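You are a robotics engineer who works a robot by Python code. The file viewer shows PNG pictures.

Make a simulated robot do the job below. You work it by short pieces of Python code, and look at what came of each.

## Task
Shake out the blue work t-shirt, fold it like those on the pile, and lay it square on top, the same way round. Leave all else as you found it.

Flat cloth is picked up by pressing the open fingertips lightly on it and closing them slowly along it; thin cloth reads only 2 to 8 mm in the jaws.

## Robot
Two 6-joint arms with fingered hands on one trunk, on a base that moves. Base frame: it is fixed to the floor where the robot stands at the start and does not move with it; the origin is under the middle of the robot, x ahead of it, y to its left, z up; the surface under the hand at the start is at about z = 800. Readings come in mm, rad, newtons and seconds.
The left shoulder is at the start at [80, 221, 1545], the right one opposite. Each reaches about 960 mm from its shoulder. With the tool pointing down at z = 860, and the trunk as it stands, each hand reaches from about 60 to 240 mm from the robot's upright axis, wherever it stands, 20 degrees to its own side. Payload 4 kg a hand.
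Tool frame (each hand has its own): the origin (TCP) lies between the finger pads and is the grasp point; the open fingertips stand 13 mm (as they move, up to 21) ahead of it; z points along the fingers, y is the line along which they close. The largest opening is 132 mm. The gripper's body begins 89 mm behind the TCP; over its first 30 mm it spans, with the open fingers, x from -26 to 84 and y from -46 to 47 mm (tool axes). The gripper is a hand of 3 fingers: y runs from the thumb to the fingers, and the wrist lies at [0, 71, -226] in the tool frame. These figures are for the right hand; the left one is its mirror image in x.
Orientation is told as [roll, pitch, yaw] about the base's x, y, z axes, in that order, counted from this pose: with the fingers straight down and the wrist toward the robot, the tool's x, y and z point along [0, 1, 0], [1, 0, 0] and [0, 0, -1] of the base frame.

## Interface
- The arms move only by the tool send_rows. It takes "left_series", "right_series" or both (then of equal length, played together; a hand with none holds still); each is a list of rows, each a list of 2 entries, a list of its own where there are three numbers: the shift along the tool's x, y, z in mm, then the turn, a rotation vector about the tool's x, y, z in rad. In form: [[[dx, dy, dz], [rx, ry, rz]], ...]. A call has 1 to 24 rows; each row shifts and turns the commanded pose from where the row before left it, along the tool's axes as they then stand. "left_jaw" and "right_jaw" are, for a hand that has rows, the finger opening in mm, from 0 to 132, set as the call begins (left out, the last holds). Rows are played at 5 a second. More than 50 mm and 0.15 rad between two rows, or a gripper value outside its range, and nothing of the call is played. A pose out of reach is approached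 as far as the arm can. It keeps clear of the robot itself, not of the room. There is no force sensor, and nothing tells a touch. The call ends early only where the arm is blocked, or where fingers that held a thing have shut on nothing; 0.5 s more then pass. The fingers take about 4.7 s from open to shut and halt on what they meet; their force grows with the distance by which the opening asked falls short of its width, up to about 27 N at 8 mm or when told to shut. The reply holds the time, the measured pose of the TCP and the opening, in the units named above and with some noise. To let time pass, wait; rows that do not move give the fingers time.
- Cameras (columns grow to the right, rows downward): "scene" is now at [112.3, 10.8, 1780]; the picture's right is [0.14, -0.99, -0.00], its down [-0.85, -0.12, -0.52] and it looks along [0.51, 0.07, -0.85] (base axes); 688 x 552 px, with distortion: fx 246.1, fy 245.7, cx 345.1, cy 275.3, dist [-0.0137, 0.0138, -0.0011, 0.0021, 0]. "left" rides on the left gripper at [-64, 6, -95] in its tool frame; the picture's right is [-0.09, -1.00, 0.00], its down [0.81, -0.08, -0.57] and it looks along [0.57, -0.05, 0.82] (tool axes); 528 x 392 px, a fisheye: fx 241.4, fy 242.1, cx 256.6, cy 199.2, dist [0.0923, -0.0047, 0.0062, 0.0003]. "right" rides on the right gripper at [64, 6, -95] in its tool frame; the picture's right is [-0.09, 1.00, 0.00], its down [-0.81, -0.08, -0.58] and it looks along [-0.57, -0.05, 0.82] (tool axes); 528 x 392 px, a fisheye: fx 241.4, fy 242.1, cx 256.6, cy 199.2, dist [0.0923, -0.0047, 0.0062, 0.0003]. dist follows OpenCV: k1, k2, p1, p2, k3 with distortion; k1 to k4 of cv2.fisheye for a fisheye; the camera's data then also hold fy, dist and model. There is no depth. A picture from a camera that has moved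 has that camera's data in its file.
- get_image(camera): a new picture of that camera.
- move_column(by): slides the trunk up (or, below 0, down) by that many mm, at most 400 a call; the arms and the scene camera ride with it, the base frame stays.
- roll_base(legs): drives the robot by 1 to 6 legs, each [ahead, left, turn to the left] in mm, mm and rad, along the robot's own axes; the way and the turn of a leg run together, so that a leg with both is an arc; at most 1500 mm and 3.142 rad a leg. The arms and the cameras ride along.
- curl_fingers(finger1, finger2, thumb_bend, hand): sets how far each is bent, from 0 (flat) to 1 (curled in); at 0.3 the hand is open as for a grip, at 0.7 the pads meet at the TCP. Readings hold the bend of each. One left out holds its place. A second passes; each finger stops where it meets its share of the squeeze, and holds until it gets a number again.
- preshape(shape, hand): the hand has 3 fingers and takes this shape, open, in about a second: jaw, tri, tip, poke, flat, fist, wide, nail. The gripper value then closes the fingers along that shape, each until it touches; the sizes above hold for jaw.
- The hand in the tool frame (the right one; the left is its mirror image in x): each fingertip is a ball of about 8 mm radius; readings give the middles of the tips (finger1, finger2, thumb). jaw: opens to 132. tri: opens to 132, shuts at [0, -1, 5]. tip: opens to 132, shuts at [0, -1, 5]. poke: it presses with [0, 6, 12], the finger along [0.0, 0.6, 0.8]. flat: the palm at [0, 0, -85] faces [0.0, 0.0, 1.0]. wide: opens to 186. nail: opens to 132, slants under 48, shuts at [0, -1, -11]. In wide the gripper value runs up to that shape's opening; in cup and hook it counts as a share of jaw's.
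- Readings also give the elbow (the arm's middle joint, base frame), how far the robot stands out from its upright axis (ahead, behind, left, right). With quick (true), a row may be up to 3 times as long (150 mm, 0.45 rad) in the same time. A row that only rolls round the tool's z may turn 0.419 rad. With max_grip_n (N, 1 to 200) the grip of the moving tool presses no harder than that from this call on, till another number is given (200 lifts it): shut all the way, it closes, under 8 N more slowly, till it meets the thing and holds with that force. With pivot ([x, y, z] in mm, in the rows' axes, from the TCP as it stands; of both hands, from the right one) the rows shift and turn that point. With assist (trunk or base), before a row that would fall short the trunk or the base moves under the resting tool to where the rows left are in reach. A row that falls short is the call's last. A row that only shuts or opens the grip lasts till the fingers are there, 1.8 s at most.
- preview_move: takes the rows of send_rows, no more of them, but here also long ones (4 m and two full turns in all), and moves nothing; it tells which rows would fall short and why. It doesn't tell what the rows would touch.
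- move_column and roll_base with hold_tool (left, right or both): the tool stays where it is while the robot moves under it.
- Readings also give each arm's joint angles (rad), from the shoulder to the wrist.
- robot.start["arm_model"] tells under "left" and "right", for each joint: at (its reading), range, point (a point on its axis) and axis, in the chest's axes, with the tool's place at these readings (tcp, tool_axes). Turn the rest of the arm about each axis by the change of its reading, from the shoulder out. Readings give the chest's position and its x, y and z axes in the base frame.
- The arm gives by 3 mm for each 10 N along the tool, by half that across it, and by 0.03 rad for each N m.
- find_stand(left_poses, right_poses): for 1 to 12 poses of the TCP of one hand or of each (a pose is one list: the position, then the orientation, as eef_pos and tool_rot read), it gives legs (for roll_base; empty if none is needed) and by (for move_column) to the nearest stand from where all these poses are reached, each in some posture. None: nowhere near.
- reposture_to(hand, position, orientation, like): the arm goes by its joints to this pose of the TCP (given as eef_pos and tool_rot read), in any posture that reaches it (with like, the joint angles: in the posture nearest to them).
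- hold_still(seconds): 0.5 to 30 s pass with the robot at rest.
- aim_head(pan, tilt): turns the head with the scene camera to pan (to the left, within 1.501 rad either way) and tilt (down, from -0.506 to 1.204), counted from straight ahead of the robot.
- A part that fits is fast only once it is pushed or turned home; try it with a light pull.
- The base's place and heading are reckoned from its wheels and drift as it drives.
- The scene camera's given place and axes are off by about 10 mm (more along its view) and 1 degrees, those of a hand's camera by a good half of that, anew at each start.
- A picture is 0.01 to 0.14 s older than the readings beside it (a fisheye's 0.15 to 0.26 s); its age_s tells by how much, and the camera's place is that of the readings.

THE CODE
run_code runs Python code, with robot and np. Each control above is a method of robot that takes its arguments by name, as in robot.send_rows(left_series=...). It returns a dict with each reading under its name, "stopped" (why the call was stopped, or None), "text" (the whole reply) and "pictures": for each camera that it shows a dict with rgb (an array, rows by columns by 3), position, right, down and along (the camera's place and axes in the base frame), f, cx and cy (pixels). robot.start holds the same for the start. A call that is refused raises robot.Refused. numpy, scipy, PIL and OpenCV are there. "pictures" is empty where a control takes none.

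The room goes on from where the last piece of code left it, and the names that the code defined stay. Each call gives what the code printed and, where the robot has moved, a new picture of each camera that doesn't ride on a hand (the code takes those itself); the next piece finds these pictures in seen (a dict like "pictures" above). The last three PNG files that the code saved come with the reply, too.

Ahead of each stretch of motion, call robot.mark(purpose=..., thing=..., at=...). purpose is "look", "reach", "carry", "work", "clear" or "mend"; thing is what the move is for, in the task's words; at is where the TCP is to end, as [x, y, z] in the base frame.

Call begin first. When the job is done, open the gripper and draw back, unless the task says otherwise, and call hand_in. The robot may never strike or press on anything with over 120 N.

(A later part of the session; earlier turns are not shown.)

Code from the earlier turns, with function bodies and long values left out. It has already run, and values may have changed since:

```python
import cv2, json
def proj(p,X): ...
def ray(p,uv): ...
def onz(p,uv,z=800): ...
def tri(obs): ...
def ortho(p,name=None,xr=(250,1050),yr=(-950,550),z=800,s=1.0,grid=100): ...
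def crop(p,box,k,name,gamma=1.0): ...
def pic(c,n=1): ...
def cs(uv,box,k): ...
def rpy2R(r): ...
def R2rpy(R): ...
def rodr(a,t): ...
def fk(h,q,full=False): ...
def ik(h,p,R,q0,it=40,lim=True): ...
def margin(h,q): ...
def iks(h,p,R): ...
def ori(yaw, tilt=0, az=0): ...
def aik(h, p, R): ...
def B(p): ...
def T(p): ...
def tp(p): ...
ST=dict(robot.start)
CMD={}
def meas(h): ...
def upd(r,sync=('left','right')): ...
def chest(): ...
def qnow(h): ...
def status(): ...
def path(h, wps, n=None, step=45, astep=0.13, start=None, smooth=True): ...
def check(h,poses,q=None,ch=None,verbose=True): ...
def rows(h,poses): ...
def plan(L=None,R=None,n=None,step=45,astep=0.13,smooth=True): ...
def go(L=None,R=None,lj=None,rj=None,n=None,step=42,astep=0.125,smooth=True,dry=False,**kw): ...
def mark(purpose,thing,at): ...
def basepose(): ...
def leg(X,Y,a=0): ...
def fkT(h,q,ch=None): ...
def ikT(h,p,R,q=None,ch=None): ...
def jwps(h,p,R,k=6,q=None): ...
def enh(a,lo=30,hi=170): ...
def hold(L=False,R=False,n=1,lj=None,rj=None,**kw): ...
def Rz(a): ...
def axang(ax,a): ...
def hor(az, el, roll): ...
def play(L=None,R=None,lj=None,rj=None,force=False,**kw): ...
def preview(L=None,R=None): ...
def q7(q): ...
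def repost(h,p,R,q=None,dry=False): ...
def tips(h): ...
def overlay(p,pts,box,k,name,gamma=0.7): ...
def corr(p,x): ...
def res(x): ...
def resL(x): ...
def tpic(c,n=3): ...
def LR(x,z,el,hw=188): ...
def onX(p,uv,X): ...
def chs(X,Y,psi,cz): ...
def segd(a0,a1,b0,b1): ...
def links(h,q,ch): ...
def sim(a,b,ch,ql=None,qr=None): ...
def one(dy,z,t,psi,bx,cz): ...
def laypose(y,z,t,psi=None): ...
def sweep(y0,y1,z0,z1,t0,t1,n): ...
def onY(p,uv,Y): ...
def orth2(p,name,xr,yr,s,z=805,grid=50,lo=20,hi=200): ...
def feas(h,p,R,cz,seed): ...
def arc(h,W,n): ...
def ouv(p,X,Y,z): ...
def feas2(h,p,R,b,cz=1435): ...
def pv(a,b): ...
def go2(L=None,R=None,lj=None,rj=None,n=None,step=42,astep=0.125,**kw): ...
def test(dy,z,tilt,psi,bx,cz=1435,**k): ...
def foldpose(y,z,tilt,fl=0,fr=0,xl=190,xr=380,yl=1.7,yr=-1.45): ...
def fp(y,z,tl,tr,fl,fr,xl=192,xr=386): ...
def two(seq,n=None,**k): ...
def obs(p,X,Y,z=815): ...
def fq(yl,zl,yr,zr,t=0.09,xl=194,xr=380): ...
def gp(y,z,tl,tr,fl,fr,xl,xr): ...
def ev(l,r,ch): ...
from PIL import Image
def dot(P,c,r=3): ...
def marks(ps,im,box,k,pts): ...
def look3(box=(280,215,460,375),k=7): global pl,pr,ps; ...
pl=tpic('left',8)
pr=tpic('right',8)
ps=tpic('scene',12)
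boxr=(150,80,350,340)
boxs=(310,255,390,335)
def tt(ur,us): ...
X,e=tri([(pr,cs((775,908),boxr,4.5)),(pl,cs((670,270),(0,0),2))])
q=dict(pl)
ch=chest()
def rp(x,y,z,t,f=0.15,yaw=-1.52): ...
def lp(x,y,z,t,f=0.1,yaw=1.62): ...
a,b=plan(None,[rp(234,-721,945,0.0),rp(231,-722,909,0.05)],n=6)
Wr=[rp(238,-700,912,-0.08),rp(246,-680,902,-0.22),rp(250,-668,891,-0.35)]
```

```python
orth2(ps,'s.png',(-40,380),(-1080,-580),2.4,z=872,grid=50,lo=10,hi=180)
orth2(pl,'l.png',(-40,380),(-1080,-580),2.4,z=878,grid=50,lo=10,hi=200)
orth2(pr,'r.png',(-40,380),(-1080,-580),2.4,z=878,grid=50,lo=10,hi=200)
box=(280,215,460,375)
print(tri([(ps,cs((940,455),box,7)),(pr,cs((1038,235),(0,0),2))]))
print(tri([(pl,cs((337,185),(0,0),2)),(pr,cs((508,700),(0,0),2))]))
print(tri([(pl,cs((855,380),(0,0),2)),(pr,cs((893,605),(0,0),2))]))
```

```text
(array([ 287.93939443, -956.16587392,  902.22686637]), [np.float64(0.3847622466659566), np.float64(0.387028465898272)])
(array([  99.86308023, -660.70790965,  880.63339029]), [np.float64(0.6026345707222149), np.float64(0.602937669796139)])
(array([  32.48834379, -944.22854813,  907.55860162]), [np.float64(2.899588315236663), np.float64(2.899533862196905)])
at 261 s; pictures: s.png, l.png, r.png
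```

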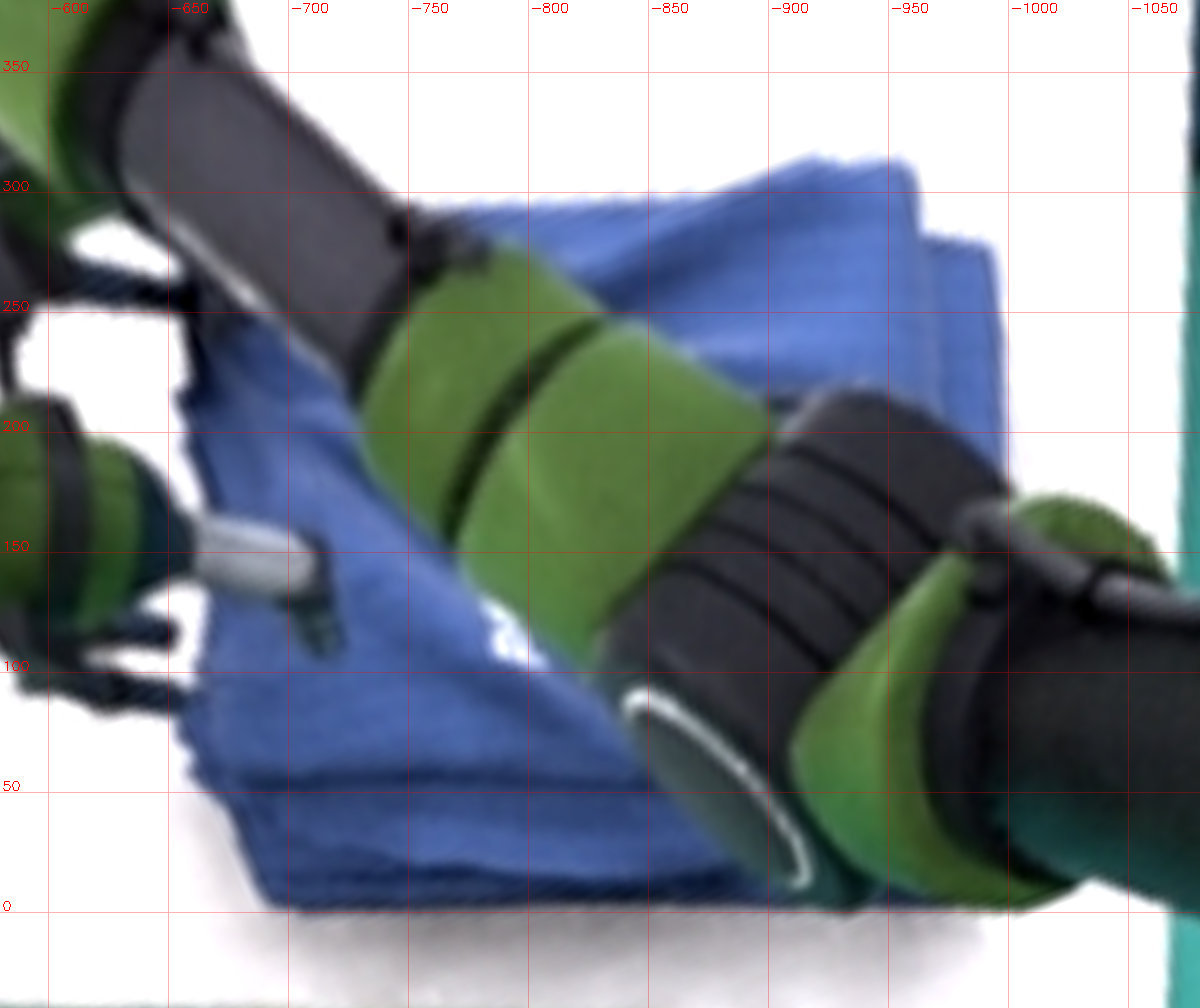

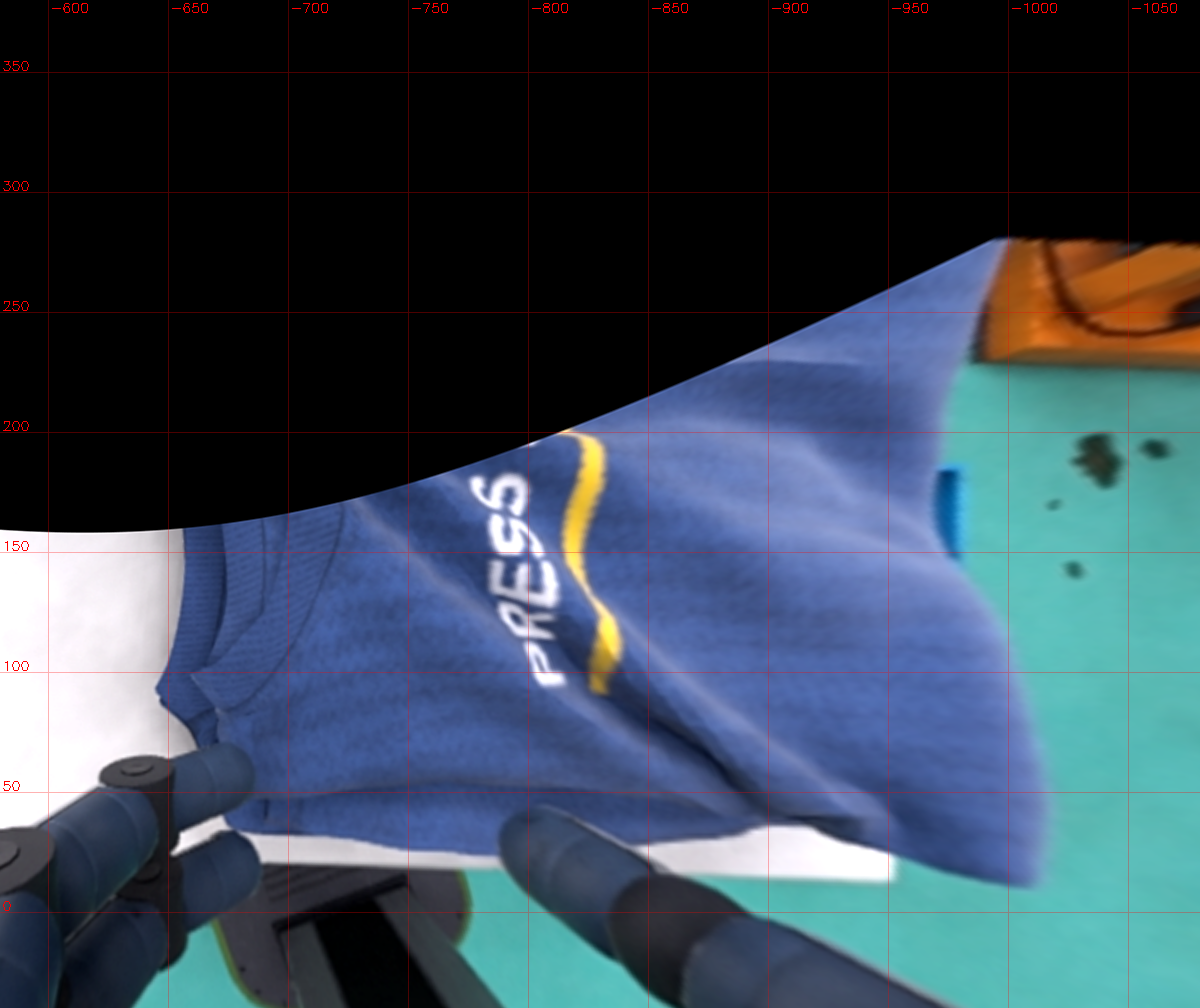

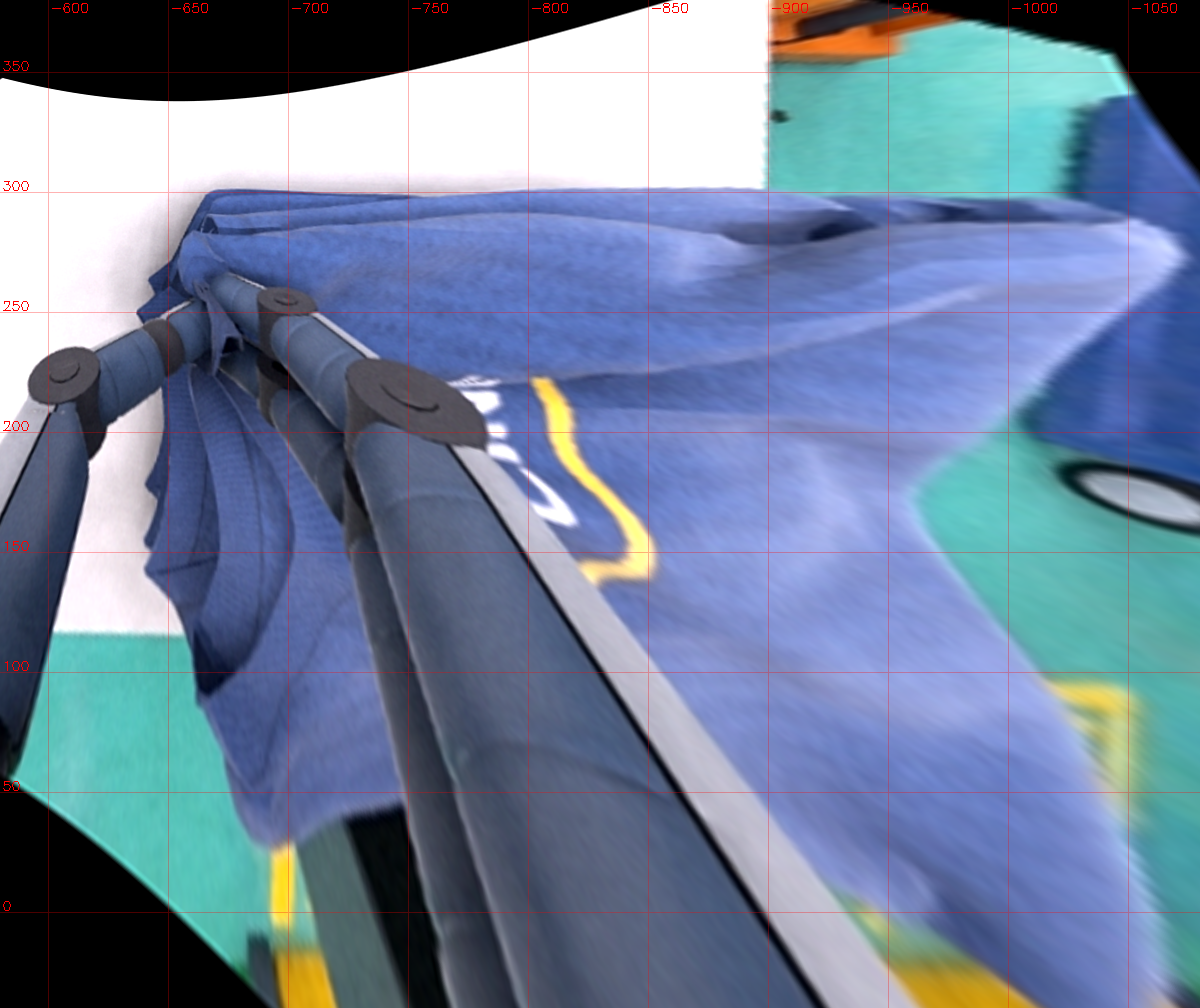

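```python
Wr=[rp(240,-681,884,-0.35)]
print([ev(CMD['left'],r,ch) for r in Wr])
mark('mend','blue work t-shirt, far shoulder pulled too taut',[240,-681,884])
go2(None,Wr,n=3)
look3()
```

```text
[(15, np.float64(0.11), np.float64(1.05), [145.0, 215.0])]
 chk right n 3 err 0.000 margin 0.71 jump 0.03 bad [] q [-0.46  0.56  1.05  0.18 -1.3   2.25]
at 262 s; pictures: scene, s.png, l.png, r.png
```

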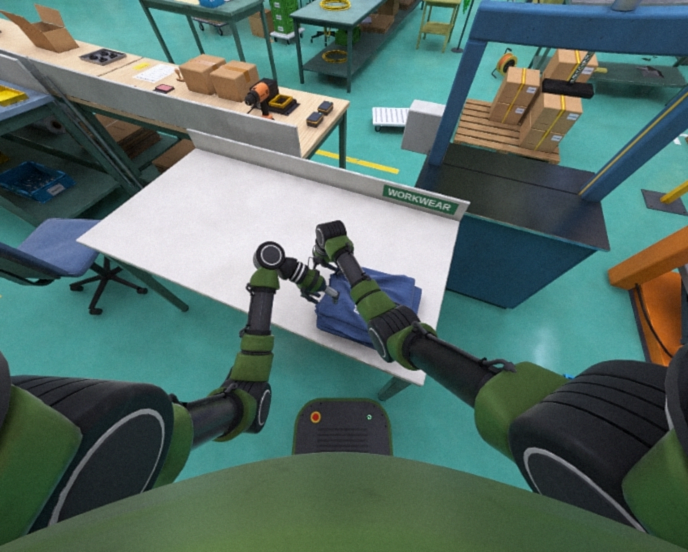

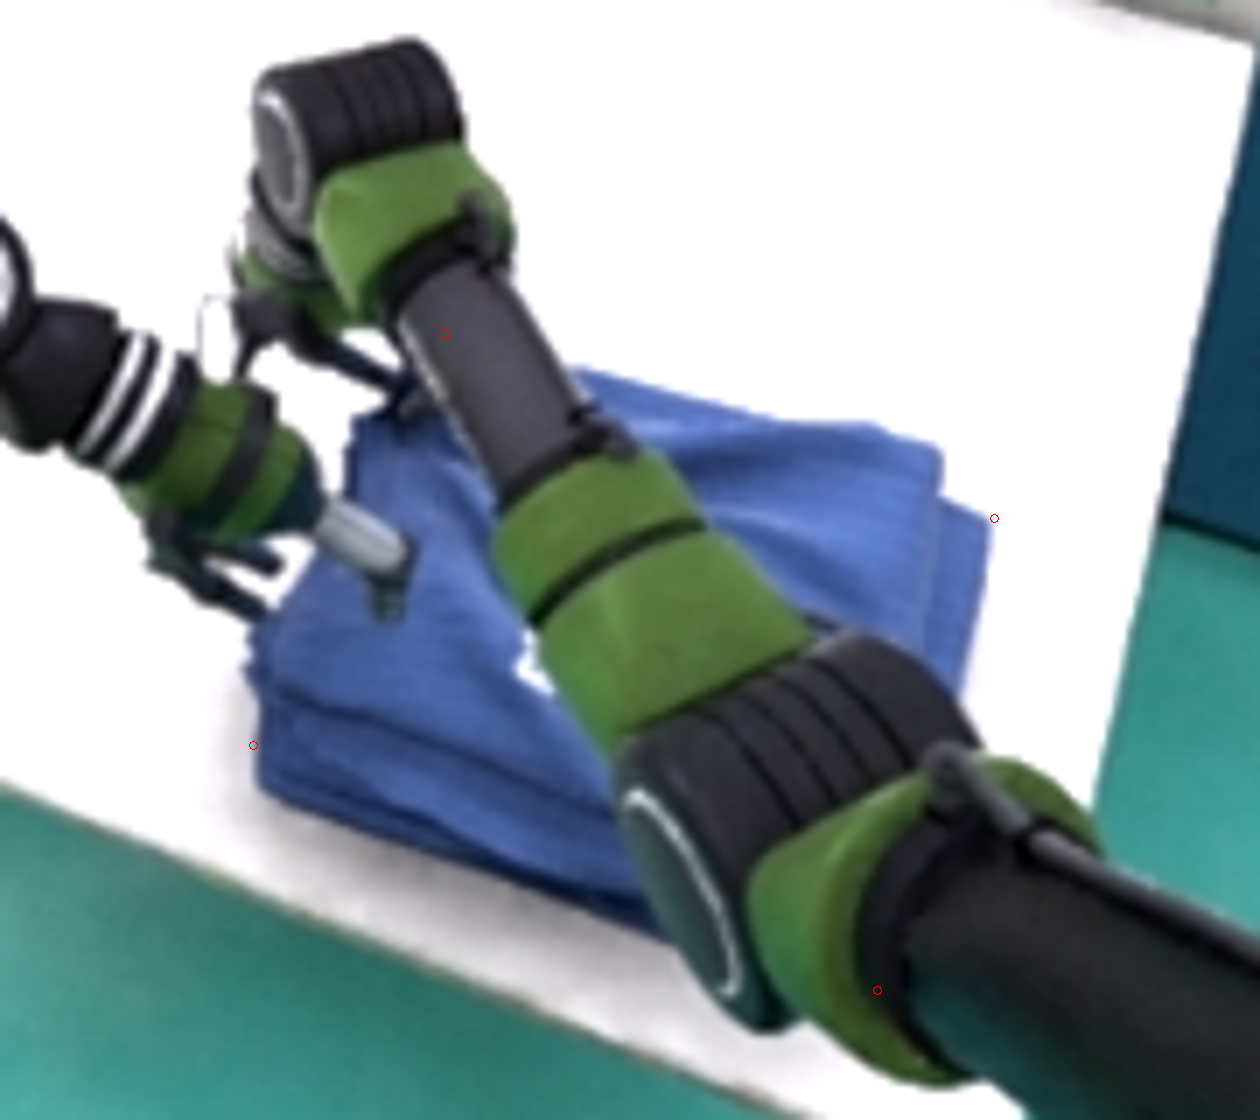

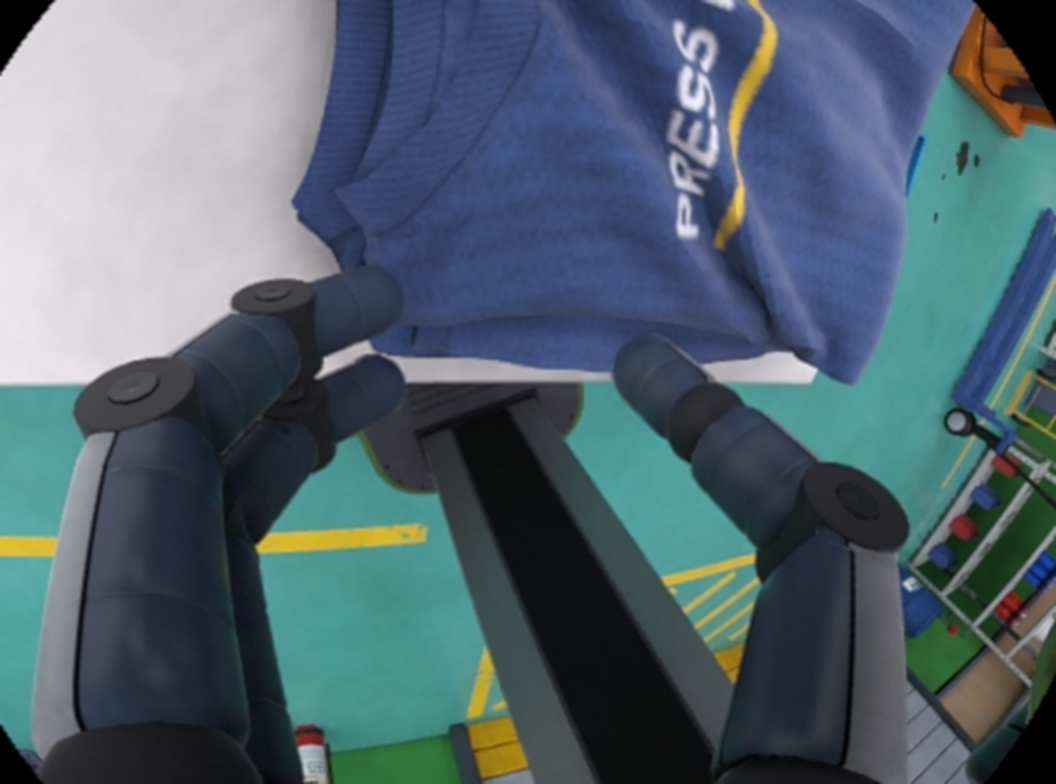

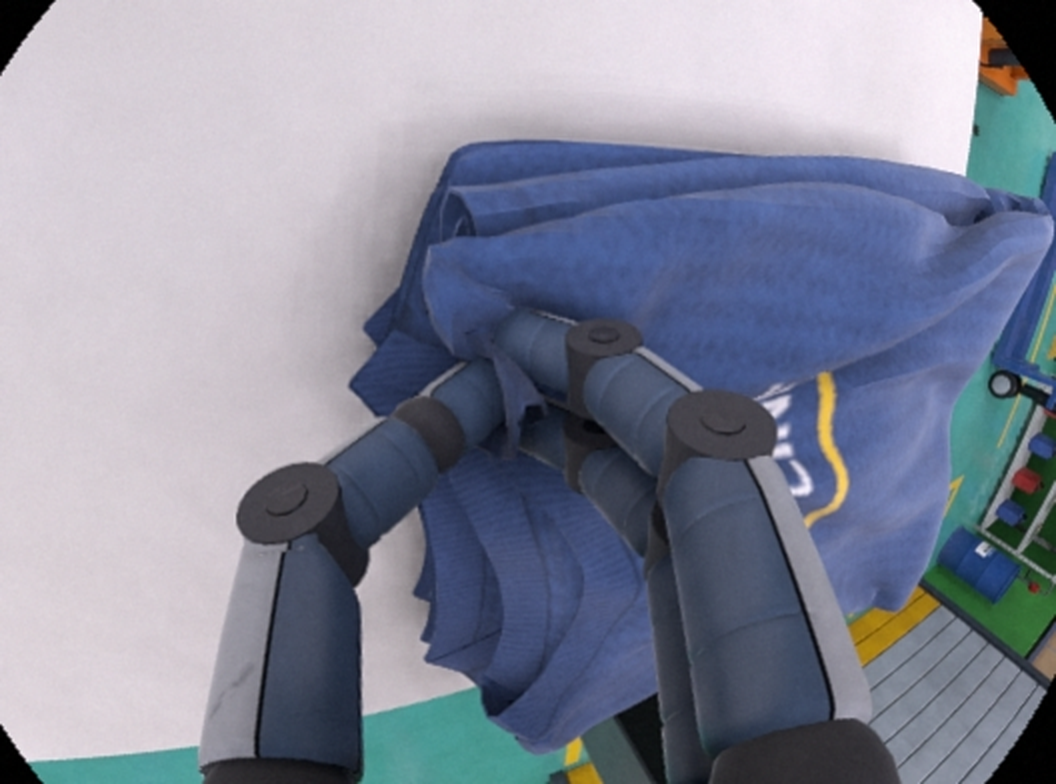

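```python
def occl(poses,name='o.png'):
    ims=[]
    c,A=chest()
    for l,r in poses:
        im=enh(ps['rgb'],10,200).copy()
        ov=im.copy()
        for h,p in (('left',l),('right',r)):
            q,e=ik(h,A.T@(p[0]-c),A.T@p[1],qnow(h),100)
            print(h,q.round(2),round(e,4),round(margin(h,q),2),end=' | ')
            for a,b,rad in links(h,q,(c,A)):
                for t in np.linspace(0,1,12):
                    P=a+(b-a)*t;u=proj(ps,P)[0];d=(P-ps['position'])@ps['along']
                    if d>50: cv2.circle(ov,(int(u[0]),int(u[1])),int(rad*246/d),(255,0,0) if h=='right' else (0,255,0),-1)
        print(ev(l,r,(c,A)))
        im=cv2.addWeighted(im,0.5,ov,0.5,0)
        ims.append(cv2.resize(im[170:420,220:520],None,fx=2,fy=2))
    n=len(ims)
    while len(ims)%2: ims.append(ims[0]*0)
    Image.fromarray(np.vstack([np.hstack(ims[i:i+2]) for i in range(0,len(ims),2)])).save(name)
L0=CMD['left']
occl([(L0,rp(270,-760,1000,0.2)),(L0,rp(270,-830,1000,0.3)),(L0,rp(250,-900,1000,0.3)),(L0,rp(280,-800,1030,0.45))])
```

```text
left [-0.08  0.08  1.86  1.08 -1.9   1.72] 0.0 0.11 | right [-0.11  0.31  1.71  0.72 -1.45  2.08] 0.0 0.56 | (109, np.float64(0.11), np.float64(1.71), [145.0, 215.0])
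left [-0.08  0.08  1.86  1.08 -1.9   1.72] 0.0 0.11 | right [ 0.07  0.21  1.8   0.89 -1.51  1.96] 0.0 0.5 | (169, np.float64(0.11), np.float64(1.8), [145.0, 215.0])
left [-0.08  0.08  1.86  1.08 -1.9   1.72] 0.0 0.11 | right [ 0.22  0.12  1.92  0.96 -1.64  1.9 ] 0.0 0.37 | (199, np.float64(0.11), np.float64(1.92), [145.0, 215.0])
left [-0.08  0.08  1.86  1.08 -1.9   1.72] 0.0 0.11 | right [ 0.07  0.24  1.78  1.02 -1.44  1.97] 0.0 0.57 | (152, np.float64(0.11), np.float64(1.78), [145.0, 215.0])
at 262 s; pictures: o.png
```

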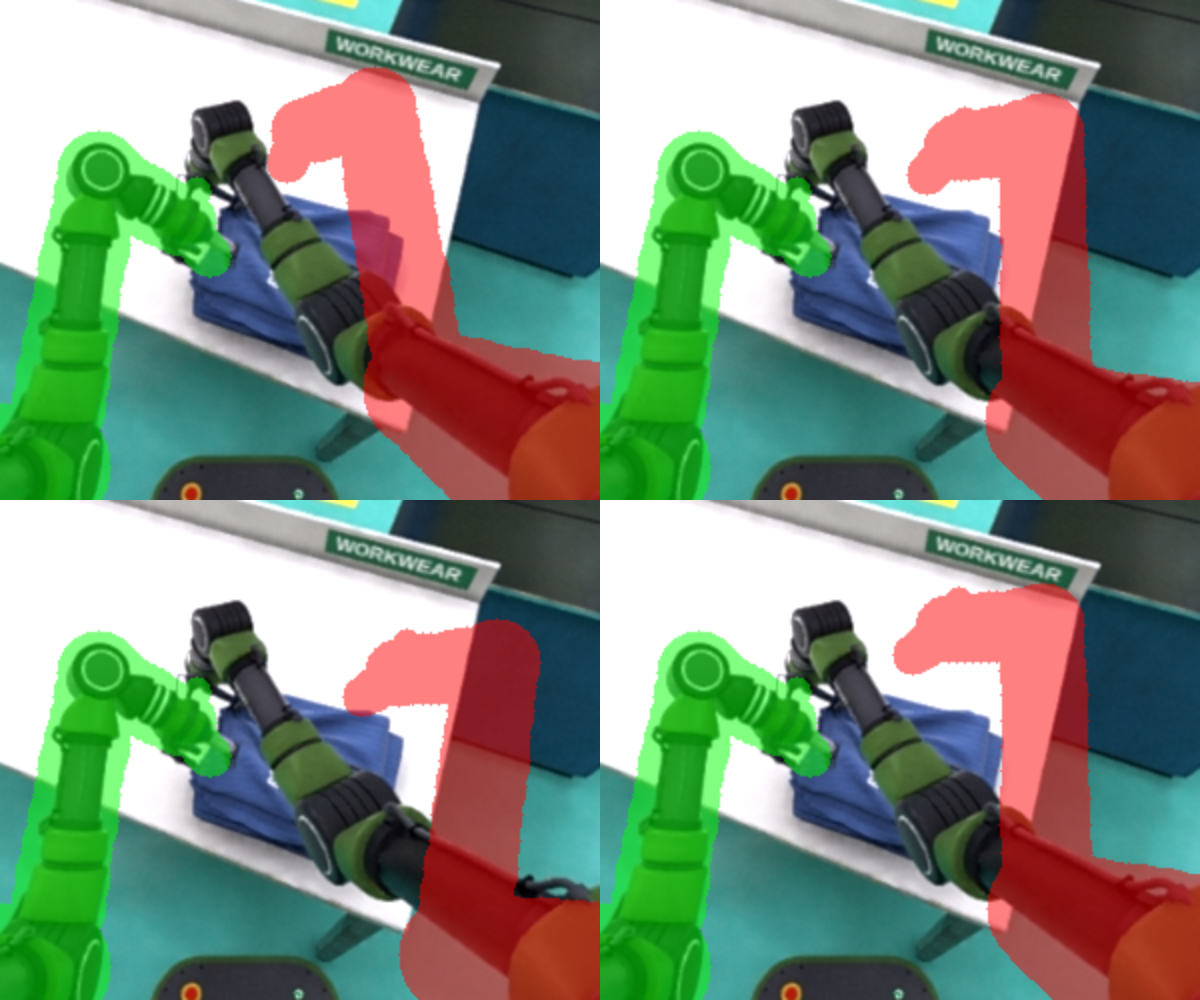

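```python
mark('clear','blue work t-shirt',[265,-870,1000])
hold(False,True,n=1,rj=30)
Wr=[rp(244,-664,915,-0.28),rp(252,-690,965,-0.08),rp(262,-780,995,0.12),rp(265,-870,1000,0.25)]
print([ev(CMD['left'],r,ch) for r in Wr])
go2(None,Wr,n=11)
status()
look3()
```

```text
chk right n 1 err 0.000 margin 0.71 jump 0.03 bad [] q [-0.46  0.56  1.05  0.18 -1.3   2.25]
[(25, np.float64(0.11), np.float64(1.13), [145.0, 215.0]), (40, np.float64(0.11), np.float64(1.45), [145.0, 215.0]), (111, np.float64(0.11), np.float64(1.75), [145.0, 215.0]), (189, np.float64(0.11), np.float64(1.86), [145.0, 215.0])]
 chk right n 11 err 0.000 margin 0.41 jump 0.14 bad [] q [ 0.13  0.18  1.86  0.88 -1.6   1.95]
left [  73.9 -699.9  965. ] err [0.9 0.1 0. ] z [ 0.11 -0.3  -0.95] y [-0.05  0.95 -0.3 ] open 48.6 q [-0.08  0.07  1.88  1.08 -1.9   1.72]
right [ 264.7 -870.4  999.5] err [-0.3 -0.4 -0.5] z [ 0.15  0.25 -0.96] y [ 0.05 -0.97 -0.24] open 30.2 q [ 0.13  0.17  1.88  0.88 -1.6   1.95]
chest [-330. -913. 1438.] t 267.0
at 267 s; pictures: scene, s.png, l.png, r.png
```

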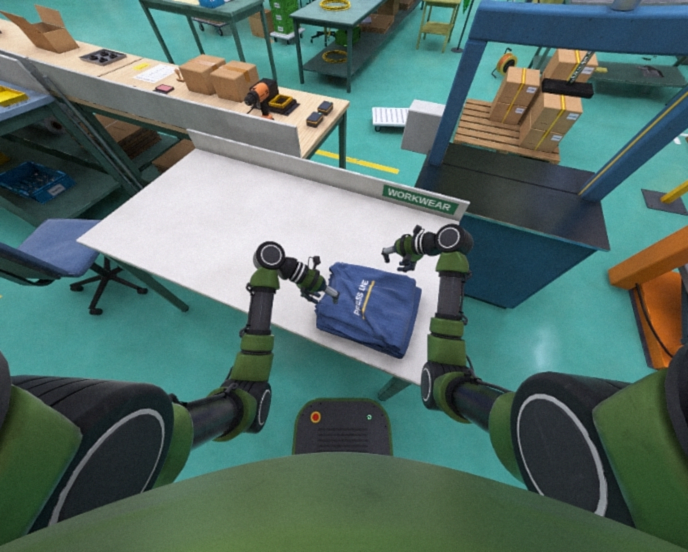

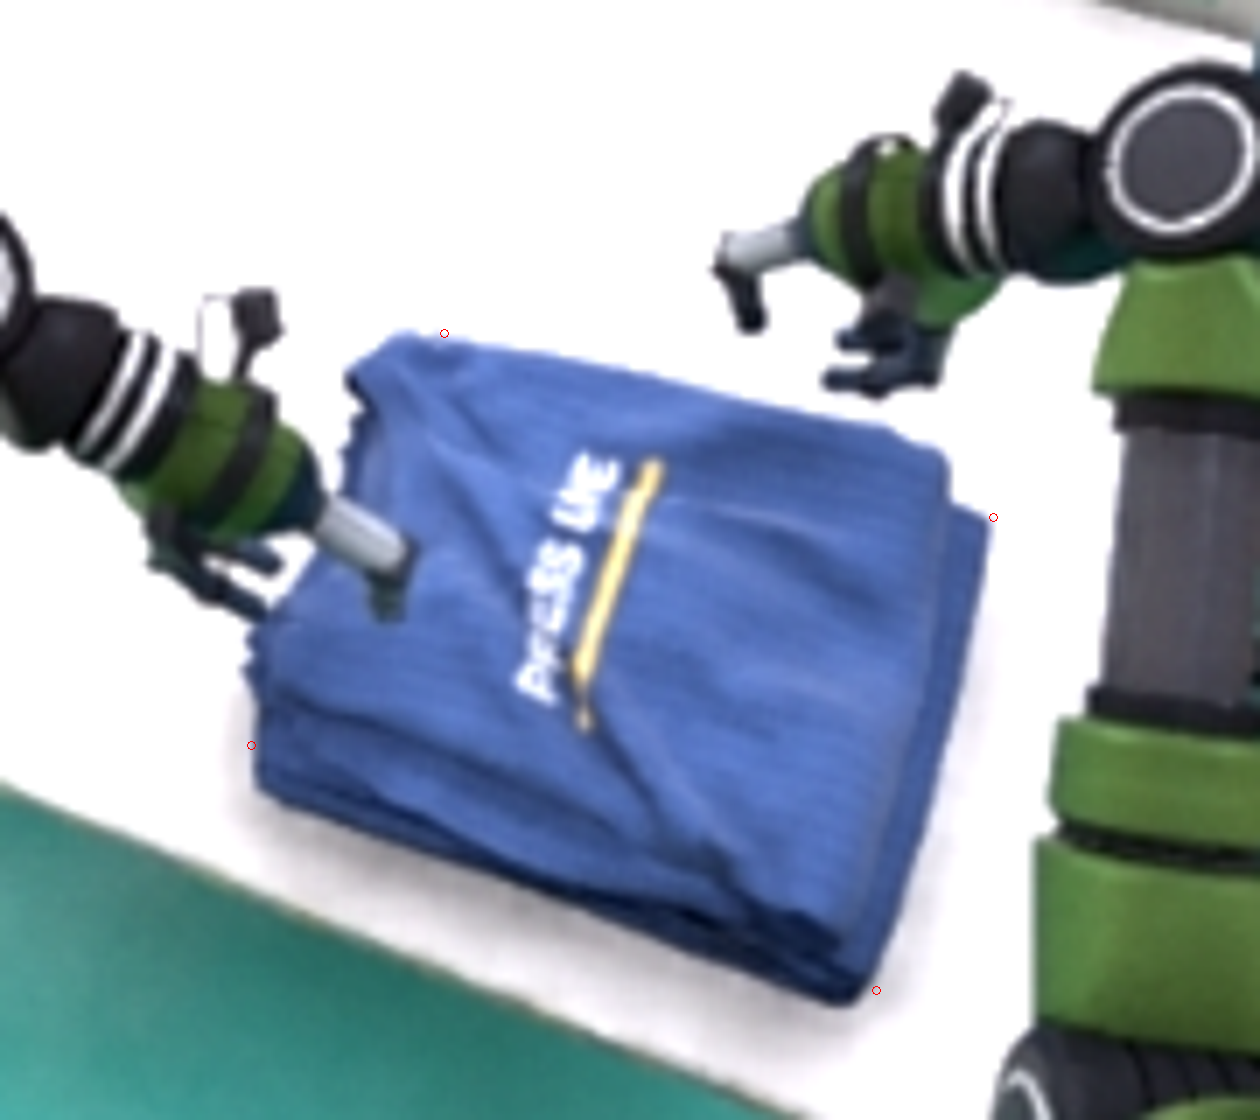

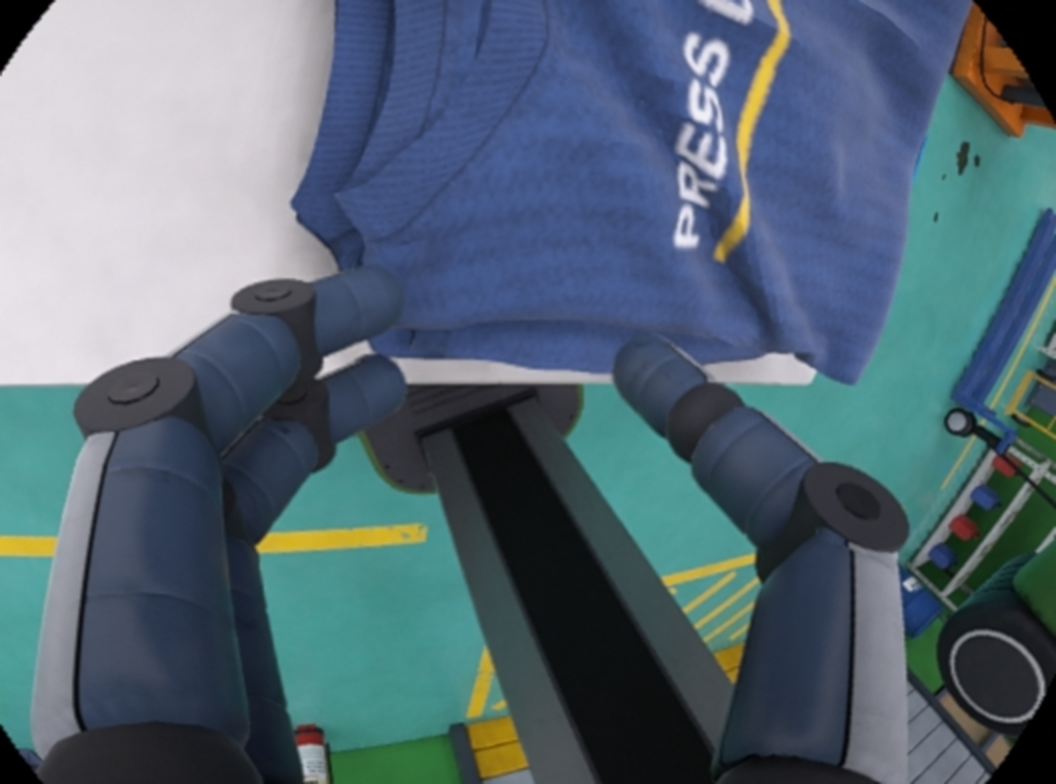

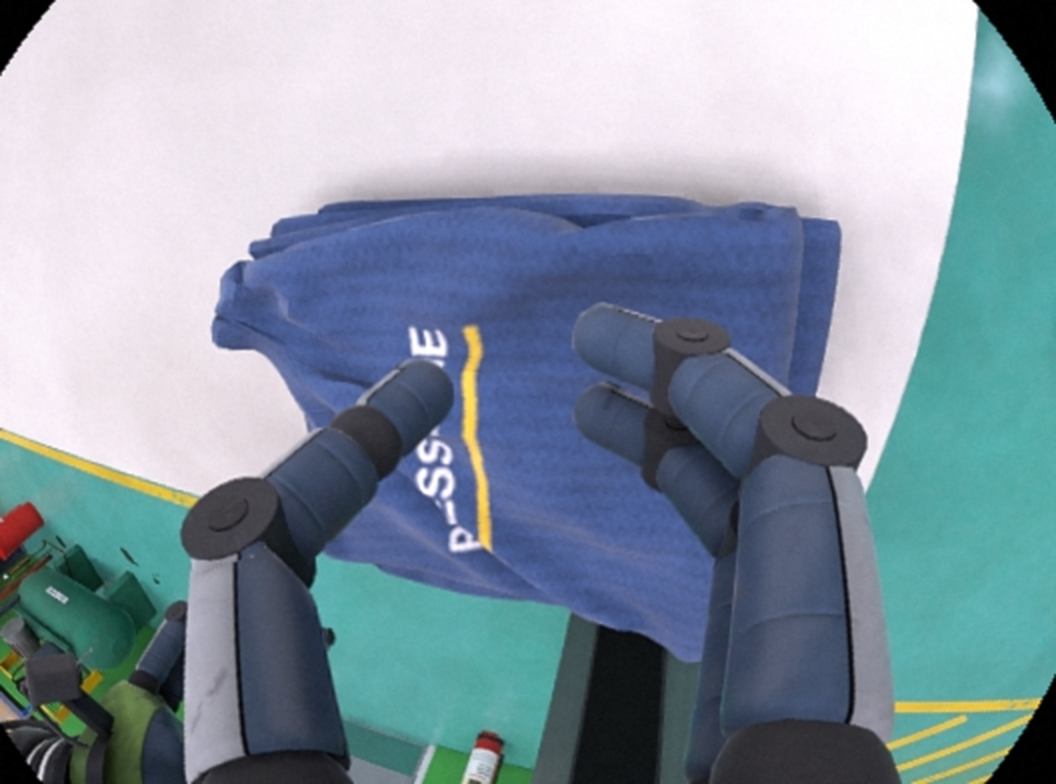

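```python
pl=tpic('left',8);pr=tpic('right',8);ps=tpic('scene',14)
q=dict(ps);q['rgb']=enh(ps['rgb'],10,170)
boxs=(305,252,430,367)
crop(q,boxs,10,'s.png')
q=dict(pr);q['rgb']=enh(pr['rgb'],10,170)
boxr=(95,85,435,345)
crop(q,boxr,4,'r.png')
orth2(ps,'o.png',(-30,350),(-1040,-600),2.8,z=875,grid=50,lo=10,hi=170)
print(pr['position'])
```

```text
[ 314.62934016 -898.00920662 1099.2       ]
at 267 s; pictures: s.png, r.png, o.png
```

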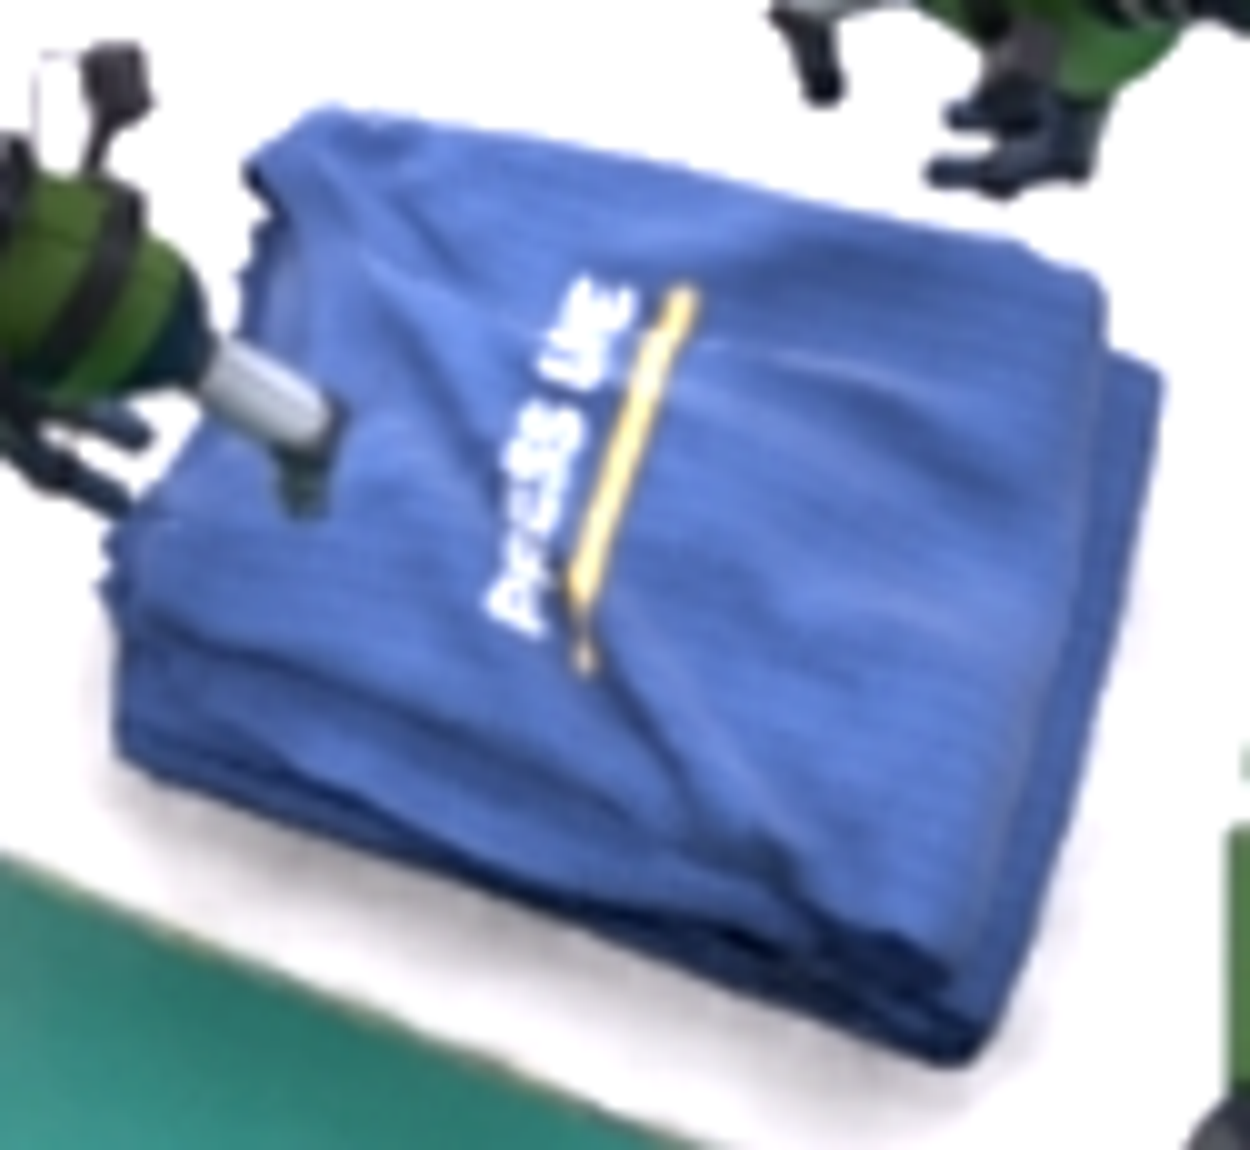

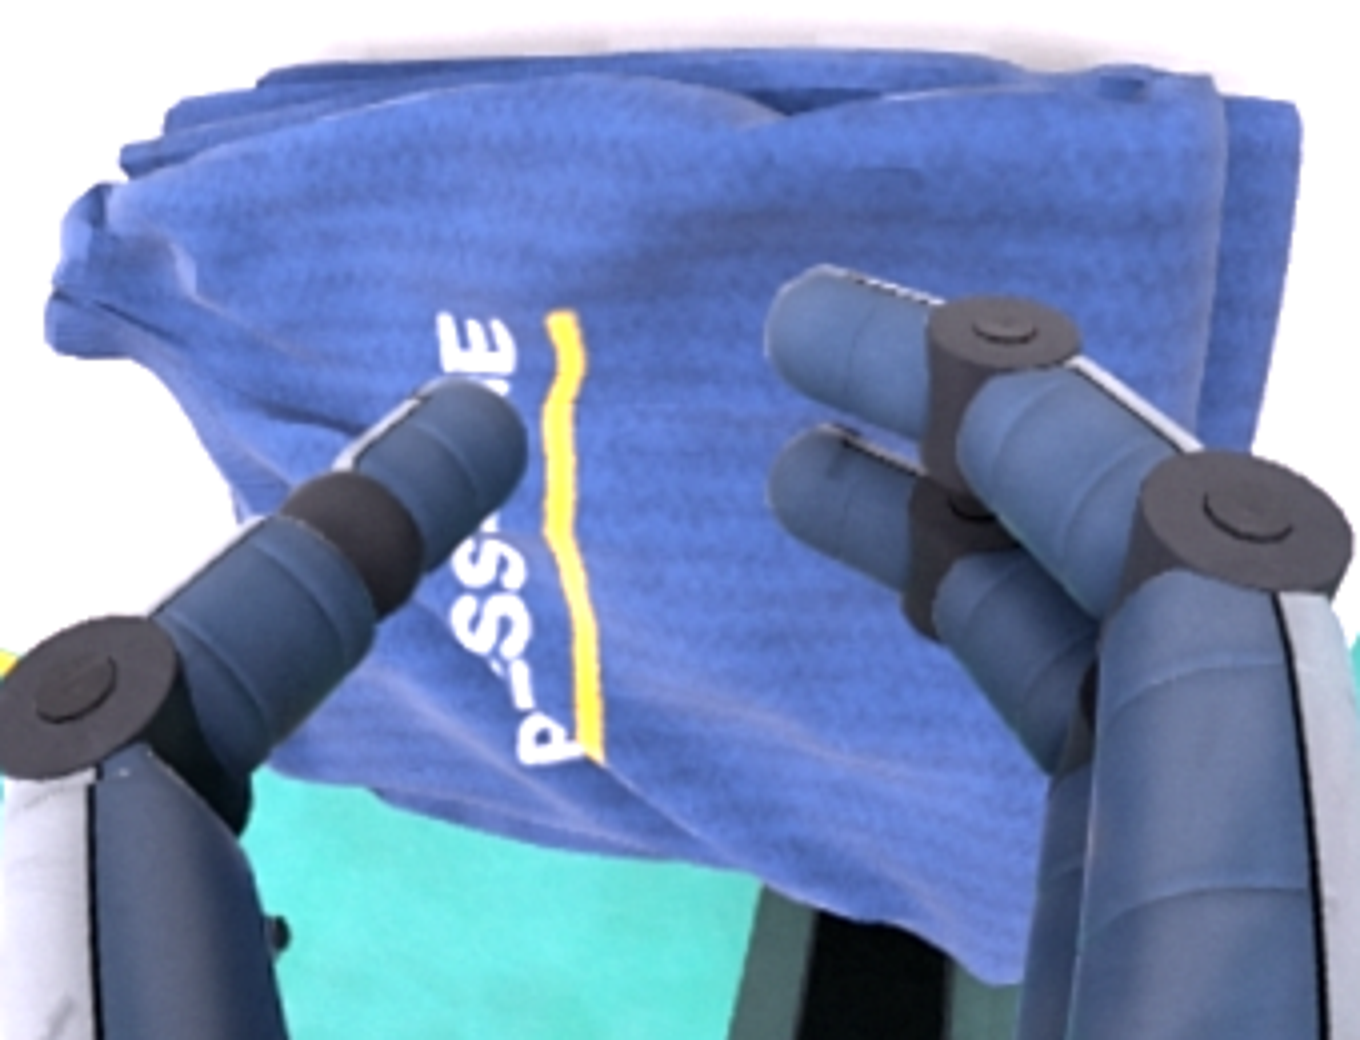

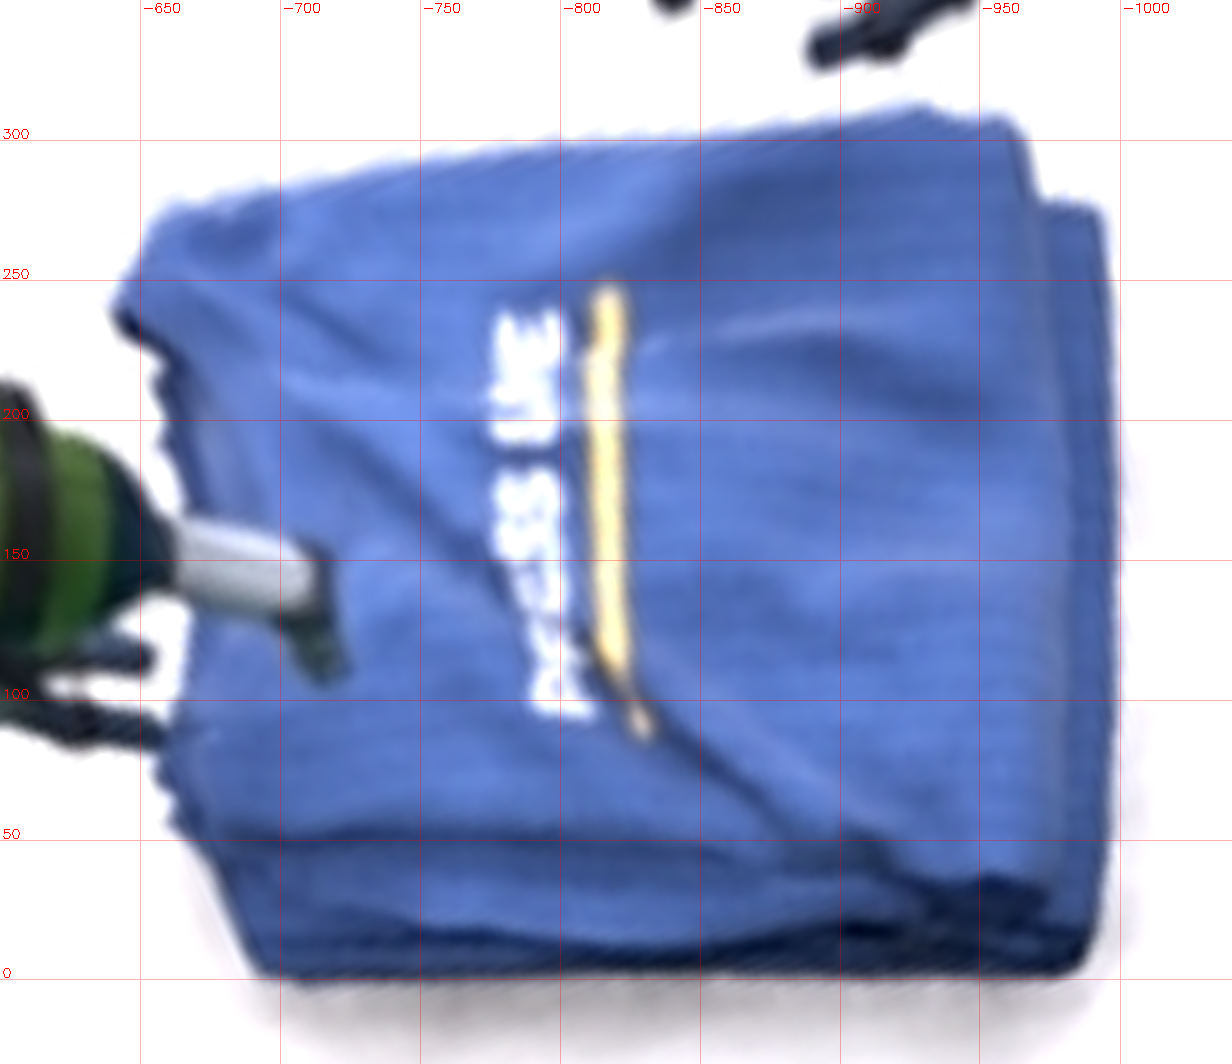

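```python
def tt(ur,us): 
    X,e=tri([(pr,cs(ur,boxr,4)),(ps,cs(us,boxs,10))]);return X.round(),np.round(e,1)
print('far fold corner',tt((1212,78),(1098,278)))
print('pile far fold corner',tt((1298,103),(1162,372)))
print('bar far',tt((561,310),(684,286)))
print('bar mid',tt((556,520),(625,440)))
print('E',tt((443,315),(585,277)))
print('P',tt((525,762),(490,612)))
print('far neck tip',tt((48,340),(245,168)))
print('far sh',tt((100,185),(335,105)))
print('near fold corner',tt((1005,980),(925,945)))
print('bump',tt((1125,70),(1020,243)))
X,e=tri([(pl,cs((720,260),(0,0),2)),(ps,cs((585,675),boxs,10))]);print('bar near',X.round(),e)
X,e=tri([(pl,cs((855,380),(0,0),2)),(ps,cs((925,945),boxs,10))]);print('near fold L/S',X.round(),e)
X,e=tri([(pl,cs((855,380),(0,0),2)),(pr,cs((1005,980),boxr,4))]);print('near fold L/R',X.round(),e)
X,e=tri([(pl,cs((675,245),(0,0),2)),(ps,cs((490,612),boxs,10))]);print('P L/S',X.round(),e)
orth2(pr,'r.png',(-30,350),(-1040,-600),2.8,z=878,grid=50,lo=10,hi=170)
orth2(pl,'l.png',(-30,350),(-1040,-600),2.8,z=875,grid=50,lo=10,hi=170)
```

```text
far fold corner (array([ 301., -961.,  884.]), array([0.6, 0.6]))
pile far fold corner (array([ 295., -996.,  845.]), array([0.3, 0.3]))
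bar far (array([ 242., -816.,  884.]), array([0.4, 0.4]))
bar mid (array([ 178., -811.,  878.]), array([4.6, 4.6]))
E (array([ 237., -780.,  876.]), array([0.6, 0.6]))
P (array([  91., -792.,  889.]), array([1.5, 1.5]))
far neck tip (array([ 231., -643.,  890.]), array([3.1, 3.1]))
far sh (array([ 278., -663.,  874.]), array([0.1, 0.1]))
near fold corner (array([  29., -958.,  900.]), array([3.3, 3.3]))
bump (array([ 301., -935.,  894.]), array([6.1, 6.1]))
bar near [  85. -832.  881.] [np.float64(0.8671119096305533), np.float64(0.8672568500774759)]
near fold L/S [  29. -961.  902.] [np.float64(0.5874327220893932), np.float64(0.5868154459206936)]
near fold L/R [  32. -954.  904.] [np.float64(1.6524909562709424), np.float64(1.652117637930657)]
P L/S [  91. -794.  891.] [np.float64(0.701588126164195), np.float64(0.7017760681866052)]
at 267 s; pictures: r.png, l.png
```

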